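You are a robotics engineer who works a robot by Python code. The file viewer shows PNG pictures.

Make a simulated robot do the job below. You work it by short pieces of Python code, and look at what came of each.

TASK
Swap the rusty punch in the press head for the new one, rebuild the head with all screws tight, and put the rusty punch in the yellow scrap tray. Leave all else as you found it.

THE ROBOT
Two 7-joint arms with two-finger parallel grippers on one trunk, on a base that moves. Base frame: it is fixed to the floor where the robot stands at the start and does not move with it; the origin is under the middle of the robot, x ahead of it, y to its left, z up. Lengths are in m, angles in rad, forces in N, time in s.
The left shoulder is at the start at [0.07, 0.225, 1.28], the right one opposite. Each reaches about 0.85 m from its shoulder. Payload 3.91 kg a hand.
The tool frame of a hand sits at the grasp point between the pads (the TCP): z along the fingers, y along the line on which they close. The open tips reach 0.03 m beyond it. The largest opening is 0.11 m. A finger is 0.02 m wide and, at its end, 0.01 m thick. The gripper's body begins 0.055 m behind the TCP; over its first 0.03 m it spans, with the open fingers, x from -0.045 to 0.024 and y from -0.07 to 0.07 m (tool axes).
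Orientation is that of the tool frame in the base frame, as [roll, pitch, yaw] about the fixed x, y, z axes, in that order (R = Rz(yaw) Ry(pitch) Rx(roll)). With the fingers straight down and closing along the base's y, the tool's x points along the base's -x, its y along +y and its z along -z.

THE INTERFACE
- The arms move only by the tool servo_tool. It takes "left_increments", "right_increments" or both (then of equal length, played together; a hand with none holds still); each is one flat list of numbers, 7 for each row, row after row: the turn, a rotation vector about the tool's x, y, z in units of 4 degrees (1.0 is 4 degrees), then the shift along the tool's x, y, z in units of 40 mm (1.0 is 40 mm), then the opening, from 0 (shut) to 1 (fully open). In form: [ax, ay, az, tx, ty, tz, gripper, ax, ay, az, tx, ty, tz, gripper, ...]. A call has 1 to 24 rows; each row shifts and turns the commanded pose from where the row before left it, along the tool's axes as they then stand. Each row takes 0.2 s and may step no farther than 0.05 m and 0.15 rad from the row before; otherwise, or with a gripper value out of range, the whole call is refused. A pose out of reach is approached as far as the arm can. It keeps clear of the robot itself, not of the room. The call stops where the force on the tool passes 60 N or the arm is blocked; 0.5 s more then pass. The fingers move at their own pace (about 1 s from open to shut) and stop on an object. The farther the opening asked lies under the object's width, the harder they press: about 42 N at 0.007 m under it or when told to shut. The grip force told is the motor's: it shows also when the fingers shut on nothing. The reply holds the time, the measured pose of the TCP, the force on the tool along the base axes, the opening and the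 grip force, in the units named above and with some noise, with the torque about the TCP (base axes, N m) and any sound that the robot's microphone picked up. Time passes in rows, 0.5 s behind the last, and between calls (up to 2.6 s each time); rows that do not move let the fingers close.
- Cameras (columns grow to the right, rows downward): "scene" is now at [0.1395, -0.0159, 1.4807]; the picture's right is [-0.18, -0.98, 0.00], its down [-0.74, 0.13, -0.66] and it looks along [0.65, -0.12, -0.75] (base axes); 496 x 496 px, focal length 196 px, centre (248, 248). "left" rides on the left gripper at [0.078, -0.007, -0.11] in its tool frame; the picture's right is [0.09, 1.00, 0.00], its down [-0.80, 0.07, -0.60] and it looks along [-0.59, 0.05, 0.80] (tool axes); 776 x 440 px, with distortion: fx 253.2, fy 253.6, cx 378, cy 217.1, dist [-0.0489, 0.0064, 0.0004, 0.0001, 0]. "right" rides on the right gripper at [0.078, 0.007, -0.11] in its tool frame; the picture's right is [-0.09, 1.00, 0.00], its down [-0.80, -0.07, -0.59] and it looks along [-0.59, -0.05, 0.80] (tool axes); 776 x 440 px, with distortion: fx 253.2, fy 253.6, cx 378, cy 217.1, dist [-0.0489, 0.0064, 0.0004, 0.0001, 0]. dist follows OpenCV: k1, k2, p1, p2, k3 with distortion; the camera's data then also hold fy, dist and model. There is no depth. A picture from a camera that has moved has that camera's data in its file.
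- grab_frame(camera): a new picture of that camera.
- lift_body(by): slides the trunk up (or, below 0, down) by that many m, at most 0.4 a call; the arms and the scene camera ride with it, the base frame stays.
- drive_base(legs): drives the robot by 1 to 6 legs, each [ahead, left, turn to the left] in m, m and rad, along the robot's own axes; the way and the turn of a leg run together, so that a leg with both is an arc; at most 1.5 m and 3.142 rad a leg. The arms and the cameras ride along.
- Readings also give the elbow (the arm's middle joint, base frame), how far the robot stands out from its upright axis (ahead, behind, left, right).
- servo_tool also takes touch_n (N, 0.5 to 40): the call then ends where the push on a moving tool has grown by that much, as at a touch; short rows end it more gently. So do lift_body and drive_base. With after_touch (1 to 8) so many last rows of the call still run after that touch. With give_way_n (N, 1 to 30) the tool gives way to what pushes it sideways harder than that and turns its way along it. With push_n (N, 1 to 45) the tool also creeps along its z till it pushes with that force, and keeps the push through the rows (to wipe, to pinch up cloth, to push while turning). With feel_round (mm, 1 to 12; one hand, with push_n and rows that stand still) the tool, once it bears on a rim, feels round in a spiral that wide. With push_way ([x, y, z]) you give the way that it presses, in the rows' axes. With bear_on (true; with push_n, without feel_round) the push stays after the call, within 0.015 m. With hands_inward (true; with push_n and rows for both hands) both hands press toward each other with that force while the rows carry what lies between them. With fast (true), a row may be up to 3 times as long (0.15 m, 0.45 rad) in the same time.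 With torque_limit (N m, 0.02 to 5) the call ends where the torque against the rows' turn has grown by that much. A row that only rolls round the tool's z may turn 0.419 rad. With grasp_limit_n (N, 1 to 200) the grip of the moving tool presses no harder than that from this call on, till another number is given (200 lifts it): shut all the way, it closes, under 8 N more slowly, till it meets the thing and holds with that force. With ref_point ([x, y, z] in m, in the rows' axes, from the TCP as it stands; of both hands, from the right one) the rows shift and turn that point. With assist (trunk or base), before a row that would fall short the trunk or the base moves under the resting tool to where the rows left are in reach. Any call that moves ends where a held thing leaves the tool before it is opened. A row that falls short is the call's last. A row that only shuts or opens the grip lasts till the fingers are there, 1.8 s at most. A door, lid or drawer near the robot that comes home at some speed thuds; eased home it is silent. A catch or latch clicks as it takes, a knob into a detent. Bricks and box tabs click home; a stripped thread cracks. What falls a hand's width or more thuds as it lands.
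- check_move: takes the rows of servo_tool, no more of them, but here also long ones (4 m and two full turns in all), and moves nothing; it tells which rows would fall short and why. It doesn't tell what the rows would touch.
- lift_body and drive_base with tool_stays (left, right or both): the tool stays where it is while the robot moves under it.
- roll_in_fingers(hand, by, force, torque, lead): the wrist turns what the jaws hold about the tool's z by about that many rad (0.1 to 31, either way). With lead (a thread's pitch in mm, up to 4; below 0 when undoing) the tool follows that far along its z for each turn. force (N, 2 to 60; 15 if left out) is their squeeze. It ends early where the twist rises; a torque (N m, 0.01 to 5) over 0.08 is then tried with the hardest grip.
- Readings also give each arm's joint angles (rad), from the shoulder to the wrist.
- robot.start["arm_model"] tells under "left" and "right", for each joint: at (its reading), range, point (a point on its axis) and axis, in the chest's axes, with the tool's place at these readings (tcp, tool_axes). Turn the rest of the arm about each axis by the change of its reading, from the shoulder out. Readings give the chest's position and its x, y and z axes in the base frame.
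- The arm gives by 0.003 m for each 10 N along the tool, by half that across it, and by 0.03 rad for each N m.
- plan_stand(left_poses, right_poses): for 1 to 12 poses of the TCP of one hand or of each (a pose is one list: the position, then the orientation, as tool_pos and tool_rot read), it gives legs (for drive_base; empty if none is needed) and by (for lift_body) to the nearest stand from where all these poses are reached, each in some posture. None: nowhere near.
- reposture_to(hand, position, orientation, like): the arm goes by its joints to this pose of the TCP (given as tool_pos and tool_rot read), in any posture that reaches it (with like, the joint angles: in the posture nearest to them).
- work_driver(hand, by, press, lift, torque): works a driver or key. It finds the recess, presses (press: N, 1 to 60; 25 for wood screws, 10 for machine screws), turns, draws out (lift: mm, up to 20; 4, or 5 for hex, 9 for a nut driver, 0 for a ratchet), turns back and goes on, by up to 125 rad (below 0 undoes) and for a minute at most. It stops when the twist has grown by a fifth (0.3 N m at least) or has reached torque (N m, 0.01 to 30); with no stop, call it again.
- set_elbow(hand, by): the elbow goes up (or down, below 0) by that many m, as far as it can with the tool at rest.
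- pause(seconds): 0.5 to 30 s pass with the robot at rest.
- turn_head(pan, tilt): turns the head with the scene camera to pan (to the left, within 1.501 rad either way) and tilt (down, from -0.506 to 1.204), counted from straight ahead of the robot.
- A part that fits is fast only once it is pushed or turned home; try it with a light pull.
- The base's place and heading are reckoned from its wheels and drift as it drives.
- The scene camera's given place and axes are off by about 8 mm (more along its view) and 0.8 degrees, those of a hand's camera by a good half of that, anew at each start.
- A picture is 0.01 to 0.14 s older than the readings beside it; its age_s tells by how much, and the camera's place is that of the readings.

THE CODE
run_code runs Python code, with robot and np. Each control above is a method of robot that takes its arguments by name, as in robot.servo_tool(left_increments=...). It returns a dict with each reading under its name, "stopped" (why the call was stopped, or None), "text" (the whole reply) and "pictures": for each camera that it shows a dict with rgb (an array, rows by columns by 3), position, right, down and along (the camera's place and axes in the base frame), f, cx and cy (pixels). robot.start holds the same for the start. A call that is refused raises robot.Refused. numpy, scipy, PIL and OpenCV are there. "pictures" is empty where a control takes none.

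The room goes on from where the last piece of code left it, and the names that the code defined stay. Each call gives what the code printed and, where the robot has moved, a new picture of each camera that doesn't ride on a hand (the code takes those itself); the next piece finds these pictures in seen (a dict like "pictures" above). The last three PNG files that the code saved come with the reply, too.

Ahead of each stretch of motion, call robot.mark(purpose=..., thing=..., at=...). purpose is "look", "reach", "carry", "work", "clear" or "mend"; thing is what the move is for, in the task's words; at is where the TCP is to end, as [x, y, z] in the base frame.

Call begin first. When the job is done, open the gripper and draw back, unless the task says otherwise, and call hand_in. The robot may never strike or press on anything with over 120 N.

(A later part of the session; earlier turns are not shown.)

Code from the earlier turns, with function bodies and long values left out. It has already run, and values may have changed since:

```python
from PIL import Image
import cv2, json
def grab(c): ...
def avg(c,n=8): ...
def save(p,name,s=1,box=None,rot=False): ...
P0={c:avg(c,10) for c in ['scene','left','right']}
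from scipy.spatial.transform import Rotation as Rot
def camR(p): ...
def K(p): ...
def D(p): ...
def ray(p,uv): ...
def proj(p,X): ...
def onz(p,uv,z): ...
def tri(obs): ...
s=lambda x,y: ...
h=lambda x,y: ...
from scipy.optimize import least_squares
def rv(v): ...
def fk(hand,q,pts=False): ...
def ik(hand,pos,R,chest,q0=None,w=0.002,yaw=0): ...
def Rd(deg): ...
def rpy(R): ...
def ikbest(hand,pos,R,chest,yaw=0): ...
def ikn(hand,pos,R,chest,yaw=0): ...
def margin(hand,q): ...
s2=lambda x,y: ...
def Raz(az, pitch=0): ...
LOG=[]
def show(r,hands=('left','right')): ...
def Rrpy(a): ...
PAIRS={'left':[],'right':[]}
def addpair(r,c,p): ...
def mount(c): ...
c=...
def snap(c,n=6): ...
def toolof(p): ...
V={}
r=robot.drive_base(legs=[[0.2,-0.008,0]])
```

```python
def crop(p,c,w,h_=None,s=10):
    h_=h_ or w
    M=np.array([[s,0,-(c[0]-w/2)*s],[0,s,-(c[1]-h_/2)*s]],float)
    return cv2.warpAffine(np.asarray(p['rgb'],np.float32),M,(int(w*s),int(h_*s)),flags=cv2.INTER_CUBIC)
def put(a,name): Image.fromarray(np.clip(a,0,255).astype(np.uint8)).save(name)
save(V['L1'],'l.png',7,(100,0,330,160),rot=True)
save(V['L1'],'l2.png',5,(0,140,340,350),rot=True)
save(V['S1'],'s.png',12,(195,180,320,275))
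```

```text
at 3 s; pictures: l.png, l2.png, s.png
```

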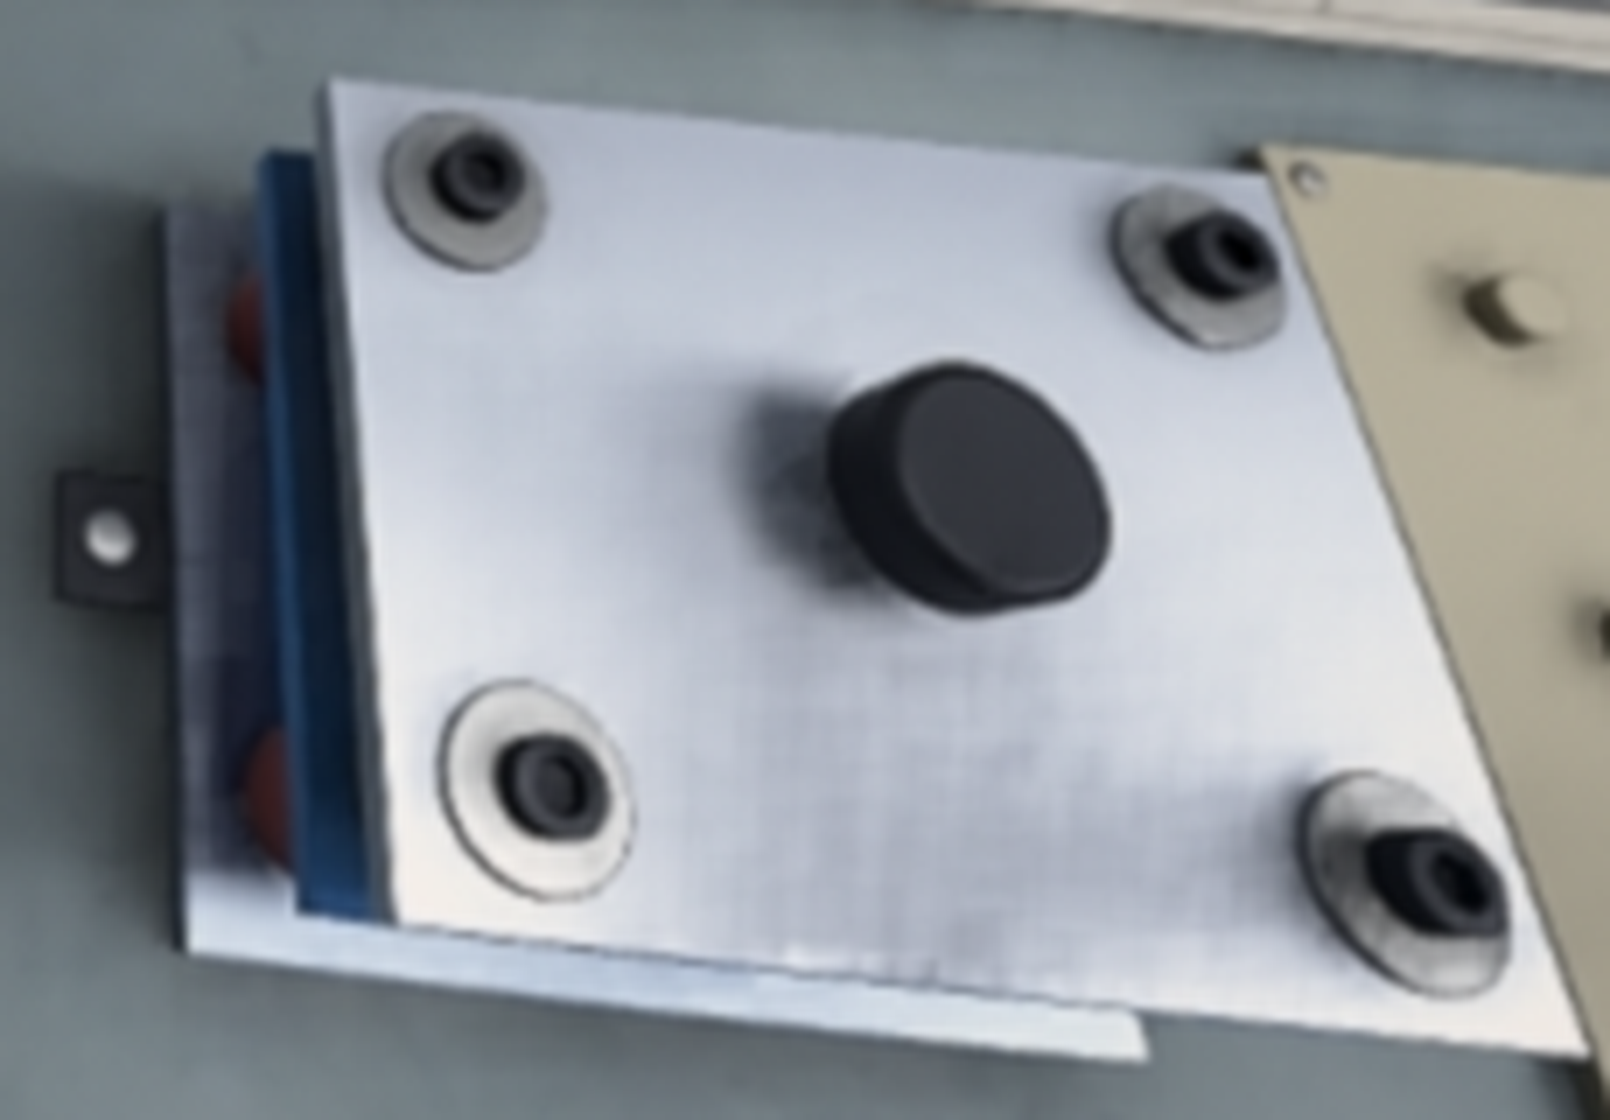

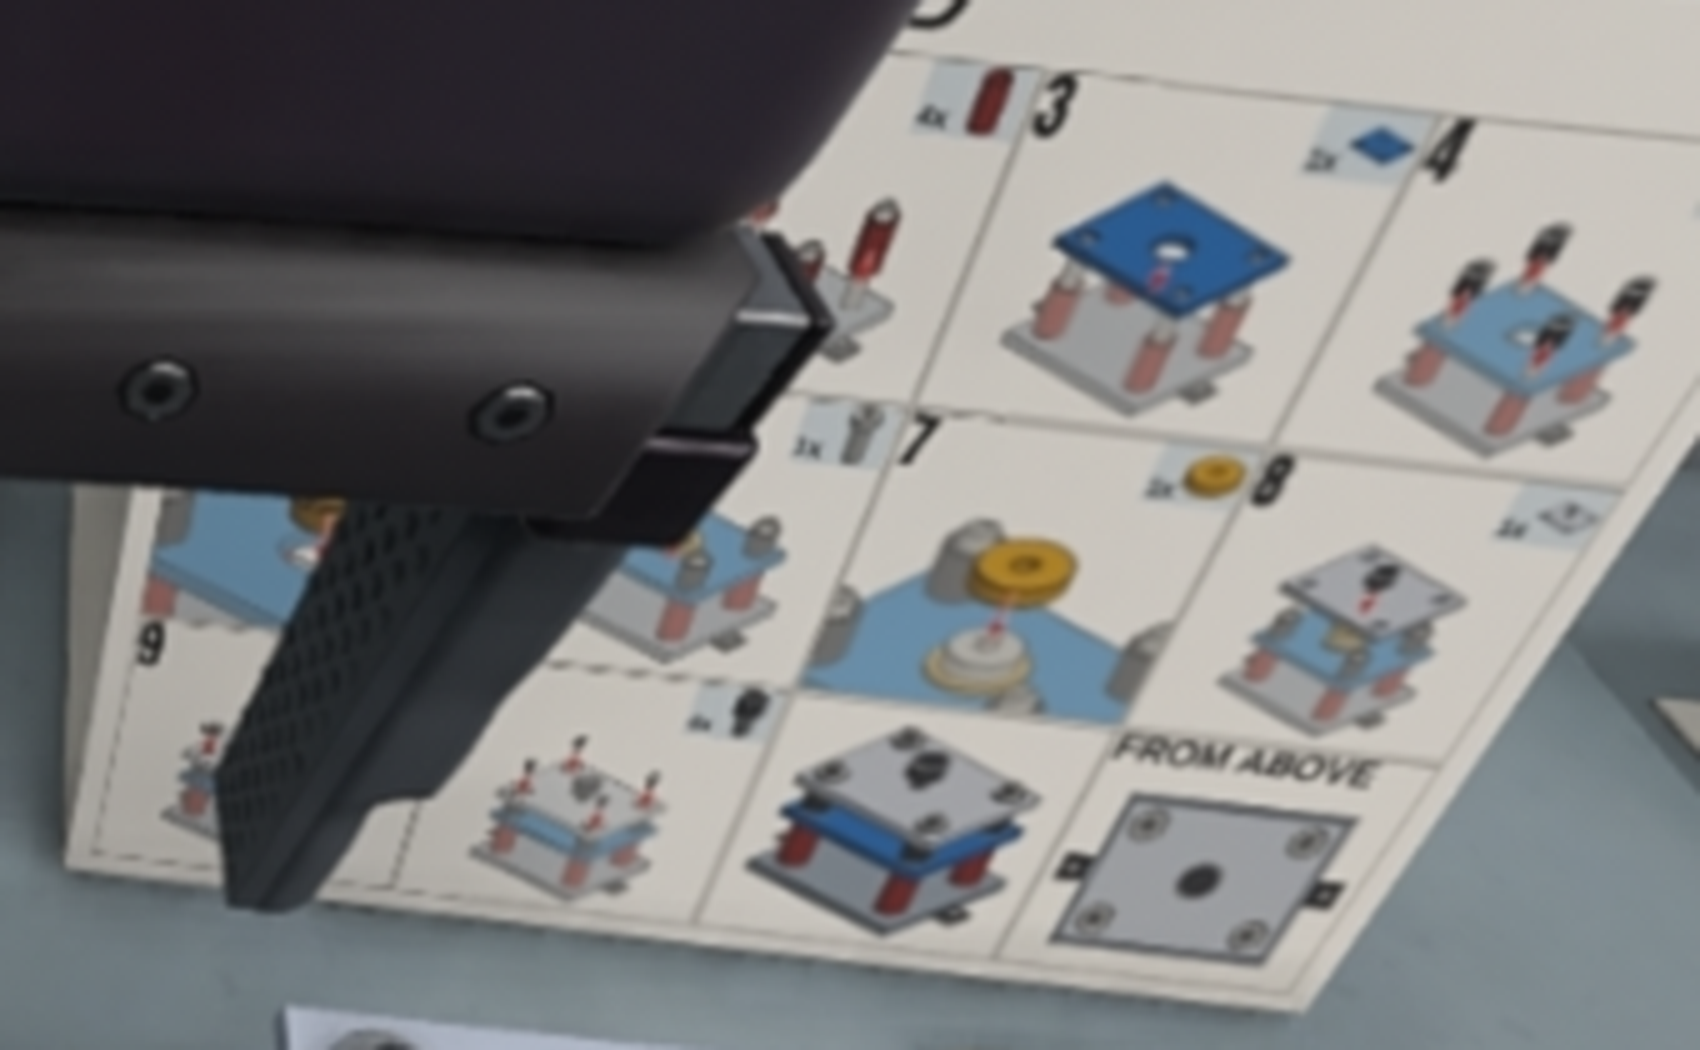

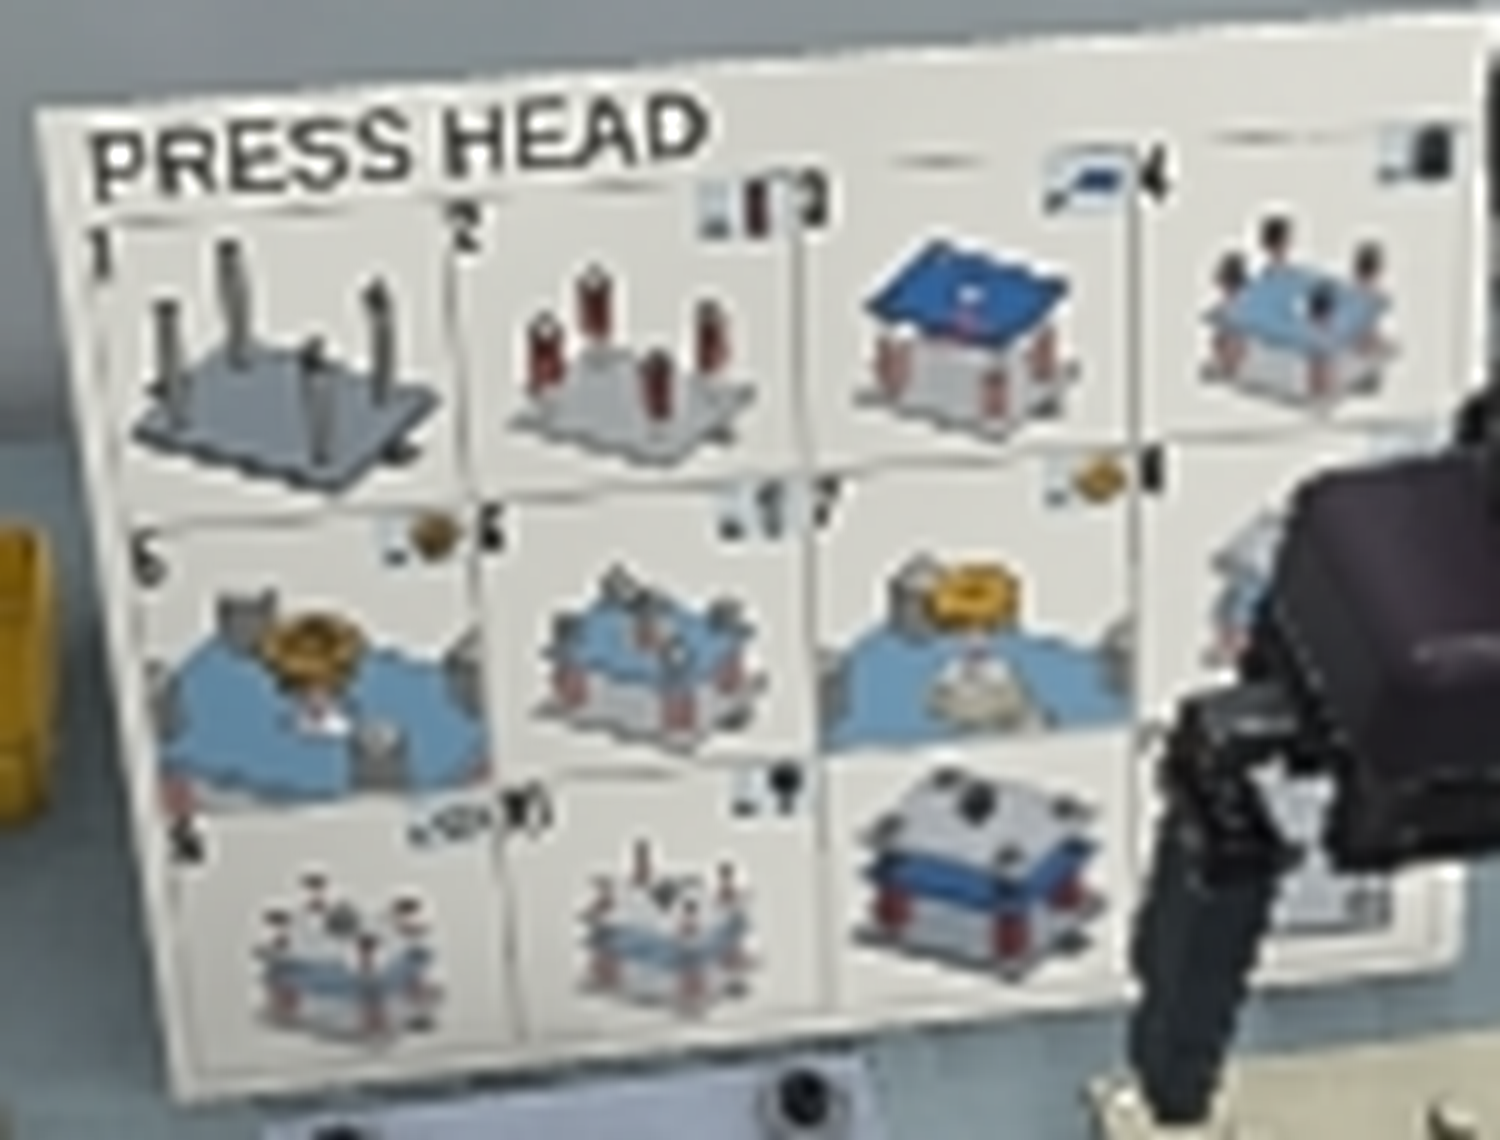

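```python
from scipy.spatial.transform import Slerp
def cur(hand):
    r=LOG[-1]; return np.array(r[hand+'_tool_pos']),Rrpy(r[hand+'_tool_rot'])
def rows_from(p0,R0_,poses):
    # poses: list of (p,R,opening 0..1)
    out=[];p=np.array(p0);R=R0_
    for pn,Rn,g in poses:
        out+=list(np.degrees(Rot.from_matrix(R.T@Rn).as_rotvec())/4)+list(R.T@(np.array(pn)-p)/0.04)+[float(np.clip(g,0,1))]
        p=np.array(pn);R=Rn
    return [float(x) for x in out]
CH=np.array([0.2044,-0.0097,1.28])
p0,Rc=cur('right')
tgt=np.array([0.485,-0.04,1.0]);Rt=Raz(-90)
print(robot.check_move(right_increments=rows_from(p0,Rc,[(tgt,Rt,1)]))['text'])
print(robot.check_move(right_increments=rows_from(p0,Rc,[(tgt,Rt,1),([0.485,-0.04,0.88],Rt,1)]))['text'])
q1,e,er=ikn('right',tgt,Rt,CH);print(q1,e,er)
q0=np.array(LOG[-1]['right_joint angles'])
for a in np.linspace(0,1,11):
    q=q0+(q1-q0)*a;p,R=fk('right',q);print(round(a,1),p+CH,R[:,2],fk('right',q,True)[3]+CH)
```

```text
right hand would fall short: row 1 (row 1: joint 1, 2 at its end (1 is at the shoulder); short by 0.082 m and 0.506 rad; another posture of the arm reaches the last pose; with assist the robot looks for a place from which the rows are in reach)
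right hand would fall short: row 1, 2 (row 1: joint 1, 2 at its end (1 is at the shoulder); short by 0.082 m and 0.506 rad; another posture of the arm reaches the last pose; with assist the robot looks for a place from which the rows are in reach)
[ 1.9999  0.2422 -1.9883  2.279  -1.0714  0.13    1.9805] 5.109332258989357e-07 2.528610793171641e-06
0.0 [ 0.5806 -0.23    1.1382] [ 0.0077 -0.0001 -1.    ] [ 0.3744 -0.4314  1.4818]
0.1 [ 0.5881 -0.2822  1.1465] [ 0.1017  0.1249 -0.9869] [ 0.3173 -0.4776  1.4504]
0.2 [ 0.5879 -0.3001  1.1364] [ 0.1733  0.2818 -0.9437] [ 0.281  -0.5113  1.3967]
0.3 [ 0.5902 -0.2796  1.1184] [ 0.2067  0.451  -0.8683] [ 0.2735 -0.5303  1.3326]
0.4 [ 0.5938 -0.2255  1.1055] [ 0.1833  0.6044 -0.7753] [ 0.2962 -0.5336  1.2725]
0.5 [ 0.589  -0.1505  1.1032] [ 0.0975  0.7108 -0.6966] [ 0.3438 -0.5211  1.2299]
0.6 [ 0.5669 -0.0724  1.1058] [-0.0311  0.7427 -0.669 ] [ 0.4055 -0.4941  1.2142]
0.7 [ 0.5284 -0.0102  1.1002] [-0.1557  0.6821 -0.7145] [ 0.4676 -0.4545  1.2288]
0.8 [0.4878 0.0203 1.0761] [-0.217   0.5261 -0.8223] [ 0.5169 -0.405   1.2703]
0.9 [0.4673 0.0102 1.0362] [-0.1679  0.2888 -0.9426] [ 0.5432 -0.3486  1.3304]
1.0 [ 0.485 -0.04   1.   ] [-0. -0. -1.] [ 0.5415 -0.2883  1.3971]
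at 3 s; pictures: scene
```

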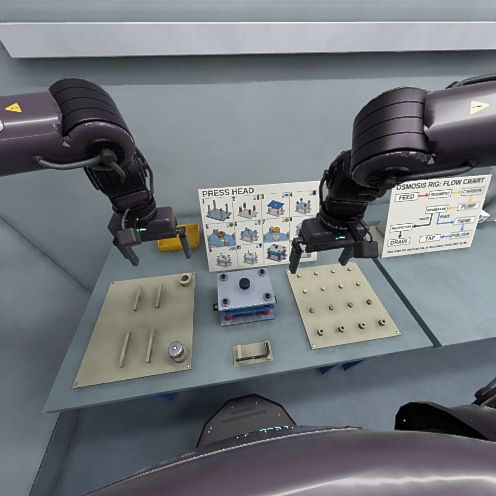

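```python
robot.mark(purpose='reach',thing='hex key',at=[0.485,-0.04,0.88])
tgt=np.array([0.485,-0.04,0.99])
r=robot.reposture_to(hand='right',position=[float(x) for x in tgt],orientation=[float(x) for x in rpy(Rt)],like=[float(x) for x in q1]); show(r)
V['R2']=snap('right');V['L2']=snap('left');V['S2']=snap('scene')
addpair(r,'right',V['R2']);addpair(r,'left',V['L2']);print(PAIRS['right'][-1],PAIRS['left'][-1],V['L2']['position'],V['L1']['position'],r['chest position'],r['robot x, y, heading'])
save(V['R2'],'r.png',2,rot=True)
```

```text
Traceback (most recent call last):
  File "code13", line 4, in <module>
    r=robot.reposture_to(hand='right',position=[float(x) for x in tgt],orientation=[float(x) for x in rpy(Rt)],like=[float(x) for x in q1]); show(r)
Refused: it found no way there; nothing moved
at 3 s; pictures: scene
```

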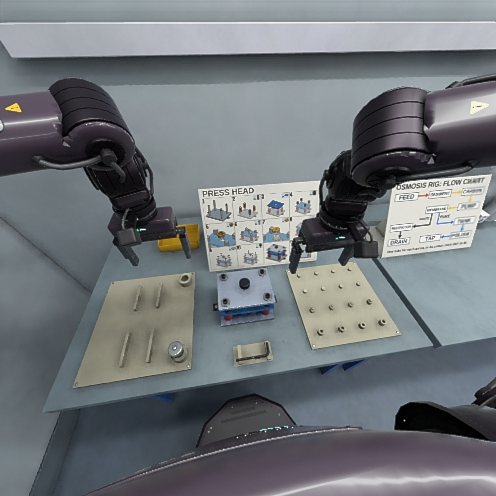

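```python
ok=False
for tgt,az in [((0.49,-0.05,1.0),-90),((0.5,-0.08,1.03),-90),((0.52,-0.12,1.05),-90),((0.54,-0.16,1.08),-110)]:
    q1,e,er=ikn('right',tgt,Raz(az),CH)
    for like in (q1,):
        try:
            r=robot.reposture_to(hand='right',position=list(tgt),orientation=[float(x) for x in rpy(Raz(az))],like=[float(x) for x in like]); ok=True; break
        except robot.Refused as ex: print(tgt,az,q1,ex)
    if ok: break
if ok:
    show(r)
    V['R2']=snap('right');V['L2']=snap('left');V['S2']=snap('scene')
    addpair(r,'right',V['R2']);addpair(r,'left',V['L2']);print(PAIRS['right'][-1],PAIRS['left'][-1],V['L2']['position'],V['L1']['position'],r['chest position'],r['robot x, y, heading'])
    save(V['R2'],'r.png',2,rot=True)
```

```text
(0.49, -0.05, 1.0) -90 [ 2.0007  0.2826 -2.0013  2.2885 -1.0764  0.1252  1.9462] it found no way there; nothing moved
(0.5, -0.08, 1.03) -90 [ 2.098   0.4244 -1.9975  2.3515 -1.0997  0.2118  1.8732] it found no way there; nothing moved
t 10.2 stopped: None | 
  left p [0.6746, 0.1223, 1.1334] rpy [3.142, -0.004, 3.141] F [0.0, -0.4, 0.1] T [0.0, -0.01, 0.01] op 0.1101 g 0.1 q [ 2.11  0.56 -1.88  1.77 -1.46  0.44  2.74]
  right p [0.5206, -0.12, 1.0507] rpy [3.138, -0.002, -1.566] F [-0.1, 0.0, 0.7] T [0.01, 0.0, 0.02] op 0.11 g 0.0 q [ 2.12  0.62 -1.98  2.38 -1.2   0.26  1.71]
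(array([ 0.0789,  0.0071, -0.1089]), array([[-0.0878, -0.8013, -0.5918],
       [ 0.9961, -0.0701, -0.0529],
       [ 0.0009, -0.5942,  0.8043]])) (array([ 0.0805, -0.0074, -0.1096]), array([[ 0.0875, -0.799 , -0.5949],
       [ 0.9962,  0.0695,  0.0532],
       [-0.0012, -0.5972,  0.8021]])) [0.5945 0.115  1.2433] [0.5956 0.1142 1.2433] [0.2035, -0.0072, 1.2808] [0.1985, -0.0097, 0.0]
at 10 s; pictures: scene, r.png
```

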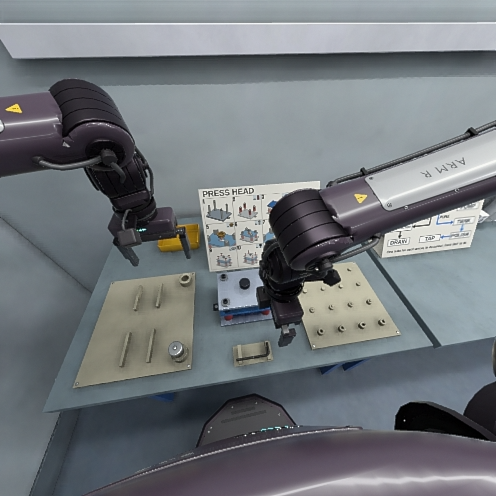

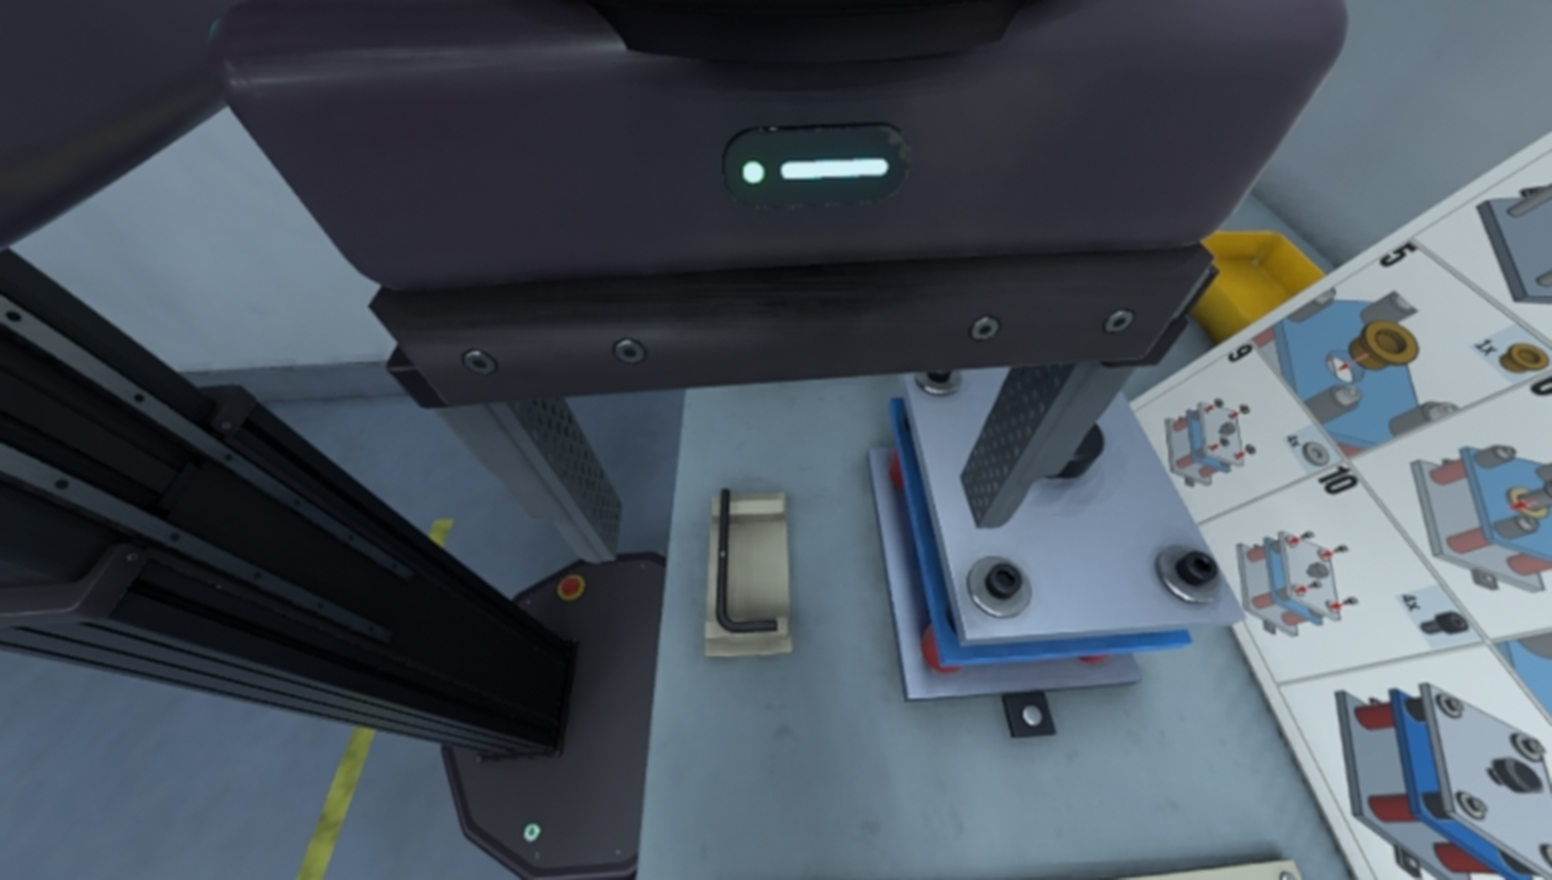

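```python
def gray(p): return np.asarray(p['rgb'],np.float32).mean(2)
def shift(a,b,box):
    x0,y0,x1,y1=box
    w=np.eye(2,3,dtype=np.float32)
    cc,w=cv2.findTransformECC(gray(a)[y0:y1,x0:x1].copy(),gray(b)[y0:y1,x0:x1].copy(),w,cv2.MOTION_TRANSLATION,(3,100,1e-6),None,1)
    return w[:,2],cc
for box in [(220,20,320,150),(350,110,500,190)]:
    print(shift(V['L1'],V['L2'],box))
for X in ([0.615,-0.004,0.955],[0.785,0.135,0.86]):
    print(proj(V['L2'],X)-proj(V['L1'],X))
print(camR(V['L1']),camR(V['L2']))
def ortho(p,c,z,w,h_=None,res=0.0001,grid=0.005):
    h_=h_ or w
    nx,ny=int(w/res),int(h_/res)
    # picture: up = +x, left = +y
    ys=c[1]+w/2-(np.arange(nx)+.5)*res; xs=c[0]+h_/2-(np.arange(ny)+.5)*res
    YY,XX=np.meshgrid(ys,xs)
    uv=fproj(p,np.stack([XX,YY,np.full_like(XX,z)],-1)).astype(np.float32)
    im=cv2.remap(np.asarray(p['rgb'],np.float32),uv[...,0],uv[...,1],cv2.INTER_CUBIC)
    im=np.clip(im,0,255).astype(np.uint8).copy()
    if grid:
        for y in np.arange(np.ceil(ys[-1]/grid),ys[0]/grid):
            u=int(round((ys[0]-y*grid)/res)); cv2.line(im,(u,0),(u,10),(255,255,0),1)
            if y%2==0: cv2.putText(im,'%d'%round(y*grid*1000),(u-14,24),0,0.4,(255,255,0),1)
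            for x in np.arange(np.ceil(xs[-1]/grid),xs[0]/grid):
                v=int(round((xs[0]-x*grid)/res)); cv2.circle(im,(u,v),1,(255,0,0),-1)
        for x in np.arange(np.ceil(xs[-1]/grid),xs[0]/grid):
            v=int(round((xs[0]-x*grid)/res)); cv2.line(im,(0,v),(10,v),(255,255,0),1)
            if x%2==0: cv2.putText(im,'%d'%round(x*grid*1000),(12,v+4),0,0.4,(255,255,0),1)
    return im
def fproj(p,X):
    c=(np.asarray(X,float)-np.array(p['position']))@camR(p)
    x=c[...,0]/c[...,2];y=c[...,1]/c[...,2];r2=x*x+y*y
    k1,k2,p1,p2,k3=D(p); f=1+k1*r2+k2*r2*r2
    xd=x*f+2*p1*x*y+p2*(r2+2*x*x); yd=y*f+p1*(r2+2*y*y)+2*p2*x*y
    return np.stack([p['f']*xd+p['cx'],p.get('fy',p['f'])*yd+p['cy']],-1)
put(np.vstack([ortho(V[k],(0.5,-0.065),0.857,0.14,0.07) for k in ('R2','S1')]),'a.png')
```

```text
(array([-0.3137,  0.4502], dtype=float32), 0.9825174410243166)
(array([-0.3279,  0.1092], dtype=float32), 0.9677419541645135)
[-0.8555  0.4226]
[-0.7546  0.118 ]
[[-0.0852  0.8026  0.5904]
 [ 0.9964  0.068   0.0513]
 [ 0.001   0.5926 -0.8055]] [[-0.0869  0.8015  0.5917]
 [ 0.9962  0.0692  0.0525]
 [ 0.0011  0.594  -0.8045]]
at 10 s; pictures: a.png
```

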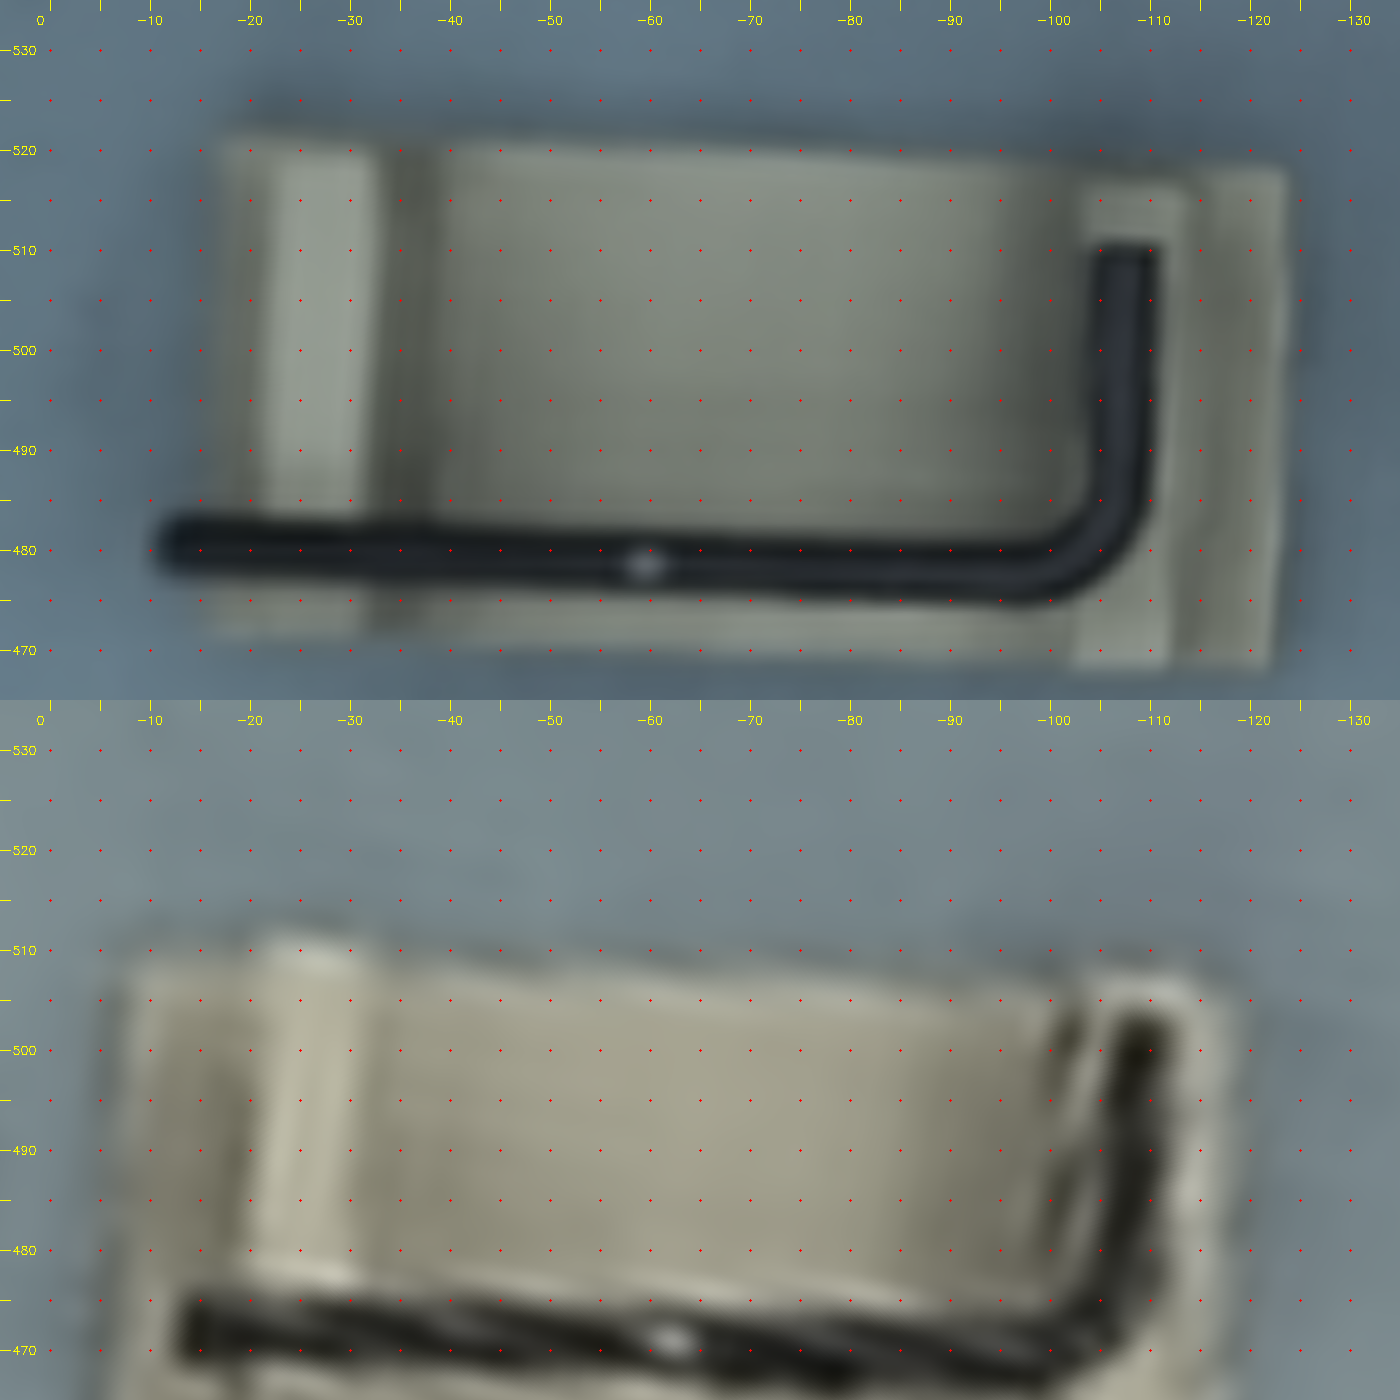

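```python
hr=lambda x,y:(776-x/2-.5,440-y/2-.5)
s3=lambda x,y:(x/3-.5,y/3-.5)
OBS={}
OBS['L1']={k:hr(*v) for k,v in dict(cFL=(987,583),cNL=(1003,822),cNR=(1343,861),sFL=(1028,610),sNL=(1049,785),sFR=(1243,632),sNR=(1305,813),tabL=(923,714),lFL=(516,484),lFR=(826,519),rFL=(1265,611),cup=(797,538),p41=(1327,648),p42=(1411,657),p43=(1497,665),p31=(1368,743),p32=(1463,753)).items()}
OBS['R1']={k:hr(*v) for k,v in dict(sFL=(448,497),sFR=(631,492),sNL=(398,628),sNR=(611,620),tabR=(708,608),rFL=(804,491),rFR=(1090,477),rNL=(831,862),rNR=(1242,822),lFL=(145,482),lFR=(427,471),cup=(372,486),h1=(880,797),h2=(985,789),h3=(1085,779),h4=(1184,769),p41=(844,513),p42=(920,509),p31=(854,585),p32=(937,581),cNL=(364,666),cNR=(648,657),cFR=(667,476),pin=(140,821)).items()}
OBS['R2']={k:hr(*v) for k,v in dict(sNR=(1005,578),sFR=(1201,567),tabR=(1031,715),cNR=(961,641),cFR=(1243,622),mark=(722,553),rFL=(1286,875)).items()}
OBS['S1']={k:s3(*v) for k,v in dict(sFL=(669,830),sFR=(787,816),sNL=(675,904),sNR=(802,888),lFL=(338,849),lFR=(579,822),lNL=(229,1152),lNR=(565,1099),rFL=(866,820),rFR=(1063,792),rNL=(941,1038),rNR=(1193,997),h1=(963,996),h2=(1025,985),h3=(1088,975),h4=(1150,965),cup=(555,834),pin=(524,1044),mark=(762,1074)).items()}
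OBS['L0']={k:h(*v) for k,v in dict(lNR=(737,237),lNL=(1090,287),rNL=(253,183),pin=(762,314),sNR=(373,417),h1=(217,227),h2=(130,219),tabL=(631,407),mark=(485,202),rFL=(366,463),rFR=(111,438)).items()}
OBS['R0']={k:h(*v) for k,v in dict(lNR=(1168,304),lNL=(1487,295),rNL=(742,323),rNR=(434,341),pin=(1234,377),h1=(707,366),h2=(629,369),h4=(480,378),tabR=(833,467),mark=(967,313),lFL=(1291,537)).items()}
OBS['S0']={k:s(*v) for k,v in dict(lNR=(449,634),lNL=(94,681),rNL=(853,583),rNR=(1131,546),pin=(408,567),sNR=(703,417),sNL=(566,431),sFL=(562,366),sFR=(689,353),h1=(878,542),h2=(947,533),tabL=(537,477),tabR=(731,458)).items()}
CAL={c:np.zeros(6) for c in ('left','right','scene')}
def corr(p,cal=None,own=None):
    cal=CAL[p['cam']] if cal is None else cal
    R=camR(p); q=dict(p); pos=np.array(p['position'])+R@cal[:3]; Rn=R@rv(cal[3:])
    if own is not None: pos=pos+own[:3]; Rn=rv(own[3:])@Rn
    q['position']=pos;q['right'],q['down'],q['along']=Rn.T
    return q
LM={}
def BA(views,sig=None,verbose=True,extra=None):
    names=sorted({k for v in views for k in OBS[v] if sum(k in OBS[w] for w in views)>=2})
    X0=np.array([LM[k] if k in LM else tri([(corr(V[v]),OBS[v][k]) for v in views if k in OBS[v]])[0] for k in names])
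    nv=len(views);cams=['left','right','scene']
    idx={v:[i for i,k in enumerate(names) if k in OBS[v]] for v in views}
    uv={v:np.array([OBS[v][names[i]] for i in idx[v]]) for v in views}
    def f(x,ret=False):
        cal=x[:18].reshape(3,6);own=x[18:18+6*nv].reshape(nv,6);b=x[18+6*nv:21+6*nv];X=x[21+6*nv:].reshape(-1,3)
        res=[];rr={}
        for j,v in enumerate(views):
            q=corr(V[v],cal[cams.index(V[v]['cam'])],own[j]); Xv=X[idx[v]]
            if v in('L0','R0','S0'): Xv=Xv@rv([0,0,b[2]]).T+np.array([b[0],b[1],0])
            e=fproj(q,Xv)-uv[v]; rr[v]=e; res.append(e.ravel()/(sig or {}).get(v,0.4))
        if ret: return rr
        res+=[(cal/np.array([[.003]*3+[.006]*3]*2+[[.006]*3+[.01]*3])).ravel(),(own/np.array([.0007]*3+[.0015]*3)).ravel(),b/np.array([.004,.004,.01])]
        if extra: res.append(extra(dict(zip(cams,cal)),dict(zip(names,X))))
        return np.concatenate(res)
    x0=np.r_[np.concatenate([CAL[c] for c in cams]),np.zeros(6*nv+3),X0.ravel()]
    r=least_squares(f,x0,loss='soft_l1',f_scale=1.5,x_scale=1e-3)
    x=r.x; sd=np.sqrt(np.diag(np.linalg.pinv(r.jac.T@r.jac)))
    for i,c in enumerate(cams): CAL[c]=x[6*i:6*i+6]; print(c,CAL[c]*1e3,'sd',np.round(sd[6*i:6*i+6]*1e3,1))
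    print('base',x[18+6*nv:21+6*nv])
    for i,k in enumerate(names): LM[k]=x[21+6*nv+3*i:24+6*nv+3*i]
    rr=f(x,True)
    for j,v in enumerate(views):
        V[v]['own']=x[18+6*j:24+6*j]
        if verbose: print(v,'rms',np.round(np.sqrt((rr[v]**2).mean()),2),'own',np.round(V[v]['own']*1e3,1),[(names[idx[v][i]],np.round(e,1)) for i,e in enumerate(rr[v]) if np.abs(e).max()>0.9])
    if verbose:
        for i,k in enumerate(names): print(k,LM[k],np.round(sd[21+6*nv+3*i:24+6*nv+3*i]*1e3,1))
BA(list(OBS))
```

```text
left [-0.6491  0.1975 -4.0552  6.7889  4.4589  1.87  ] sd [2.4 2.  2.3 3.3 3.9 3.7]
right [ 0.1867  0.1948  1.236  -3.6573  2.2568  4.1197] sd [1.2 1.6 2.1 2.4 3.5 3.6]
scene [ 0.6909  2.4386 11.2444  8.4589 -2.1557  4.1075] sd [2.4 2.9 3.3 4.  4.  3.8]
base [ 0.004  -0.0003  0.0012]
L1 rms 0.16 own [-0.   0.2 -0.2  0.3  0.1  0.4] []
R1 rms 0.32 own [-0.1 -0.1 -0.2  0.3 -0.1 -0.4] [('rFL', array([ 1.1, -0.1])), ('sFR', array([-0.2,  1. ]))]
R2 rms 0.52 own [ 0.   0.  -0.4 -0.7 -0.  -0.1] [('cNR', array([-1.7,  0.1]))]
S1 rms 0.38 own [ 0.3 -0.1 -0.2 -0.3 -0.5  0. ] [('rFL', array([-0.8, -1.5]))]
L0 rms 0.24 own [-0.  -0.2  0.3 -0.   0.3 -0.3] []
R0 rms 0.21 own [ 0.2  0.2  0.6 -0.  -0.9  0.3] []
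S0 rms 0.24 own [-0.2  0.1  0.1  0.3  0.3 -0. ] []
cFR [ 0.7088 -0.1516  0.946 ] [3.6 1.5 5.1]
cNL [0.5931 0.0151 0.9496] [1.4 2.  3.5]
cNR [ 0.586  -0.1471  0.9483] [1.2 1.  3.6]
cup [0.7693 0.1294 0.8766] [3.  3.2 4.2]
h1 [ 0.5103 -0.2758  0.8611] [1.  1.1 4.5]
h2 [ 0.5078 -0.3433  0.8603] [1.1 1.6 4.6]
h3 [ 0.5054 -0.408   0.8649] [1.3 3.2 6.6]
h4 [ 0.5027 -0.4772  0.8619] [1.5 3.  5.2]
lFL [0.8127 0.3955 0.8513] [4.3 6.1 5. ]
lFR [0.8022 0.1069 0.8493] [3.2 3.1 4.4]
lNL [0.5052 0.407  0.8504] [2.7 6.1 5.1]
lNR [0.4936 0.1178 0.8493] [1.6 2.9 4.4]
mark [ 0.4785 -0.0617  0.8669] [1.  1.6 4.1]
p31 [ 0.6526 -0.2823  0.8542] [1.8 1.5 4.6]
p32 [ 0.6499 -0.3496  0.8532] [1.9 1.9 4.8]
p41 [ 0.7173 -0.2838  0.8554] [2.3 1.6 4.6]
p42 [ 0.715  -0.3508  0.8539] [2.4 2.1 4.8]
pin [0.5262 0.1387 0.9167] [1.6 3.  3.8]
rFL [ 0.7451 -0.2497  0.8516] [2.5 1.5 4.6]
rFR [ 0.7367 -0.5211  0.8483] [3.3 4.1 5.6]
rNL [ 0.4794 -0.2419  0.8503] [0.9 1.  4.5]
rNR [ 0.4693 -0.5102  0.8484] [1.6 3.2 5.2]
sFL [ 0.695  -0.0089  0.961 ] [2.  1.9 3.5]
sFR [ 0.6902 -0.1311  0.9606] [1.9 1.2 3.5]
sNL [ 0.6097 -0.0056  0.9604] [1.5 1.8 3.4]
sNR [ 0.6049 -0.1273  0.9606] [1.3 1.1 3.5]
tabL [0.653  0.0306 0.8528] [2.  2.3 4.5]
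tabR [ 0.6467 -0.1661  0.8475] [1.9 1.1 4.9]
at 10 s; pictures: none, as the robot has not moved
```

```python
# nominal camera mounts in the tool frame
MT={'left':np.array([0.078,-0.007,-0.11]),'right':np.array([0.078,0.007,-0.11])}
MR={c:mount(c)[1] for c in MT}
print(MR, {c:mount(c)[0] for c in MT})
def toolcam(p,cal=None):
    c=p['cam'];q=dict(p);q['position']=MT[c];q['right'],q['down'],q['along']=MR[c].T
    return corr(q,cal)
def overlay(p,q,c,w,h_,lines,s=12,gain=1):
    im=np.clip(crop(p,c,w,h_,s)*gain,0,255).astype(np.uint8).copy()
    for L_ in lines:
        uv=(fproj(q,np.array(L_,float))-np.array([c[0]-w/2,c[1]-h_/2]))*s
        if len(uv)==1: cv2.circle(im,tuple(int(round(a)) for a in uv[0]),3,(255,0,0),-1)
        else: cv2.polylines(im,[np.round(uv*16).astype(np.int32)],False,(255,0,0),1,cv2.LINE_AA,4)
    return im
ims=[]
for k in ('R2','L1'):
    row=[]
    for sg in (-1,1):
        q=toolcam(V[k]);y=sg*0.055
        c=fproj(q,[0,y,0.02])
        row.append(overlay(V[k],q,c,60,60,[[[0.01,y,-0.02],[0.01,y,0.03],[-0.01,y,0.03],[-0.01,y,-0.02]],[[0.01,y,0.03],[0.01,y+sg*0.01,0.03]]],gain=1.6));print(k,sg,c-30)
    ims.append(np.hstack(row))
put(np.vstack(ims),'a.png')
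```

```text
{'left': array([[ 0.0871, -0.7989, -0.5951],
       [ 0.9962,  0.07  ,  0.0519],
       [ 0.0002, -0.5974,  0.802 ]]), 'right': array([[-0.0871, -0.802 , -0.591 ],
       [ 0.9962, -0.0702, -0.0516],
       [-0.0001, -0.5932,  0.8051]])} {'left': array([ 0.0795, -0.0068, -0.1102]), 'right': array([ 0.0778,  0.0056, -0.11  ])}
R2 -1 [256.4168 169.3922]
R2 1 [440.2923 154.7886]
L1 -1 [257.6779 157.7032]
L1 1 [435.3402 170.8117]
at 10 s; pictures: a.png
```

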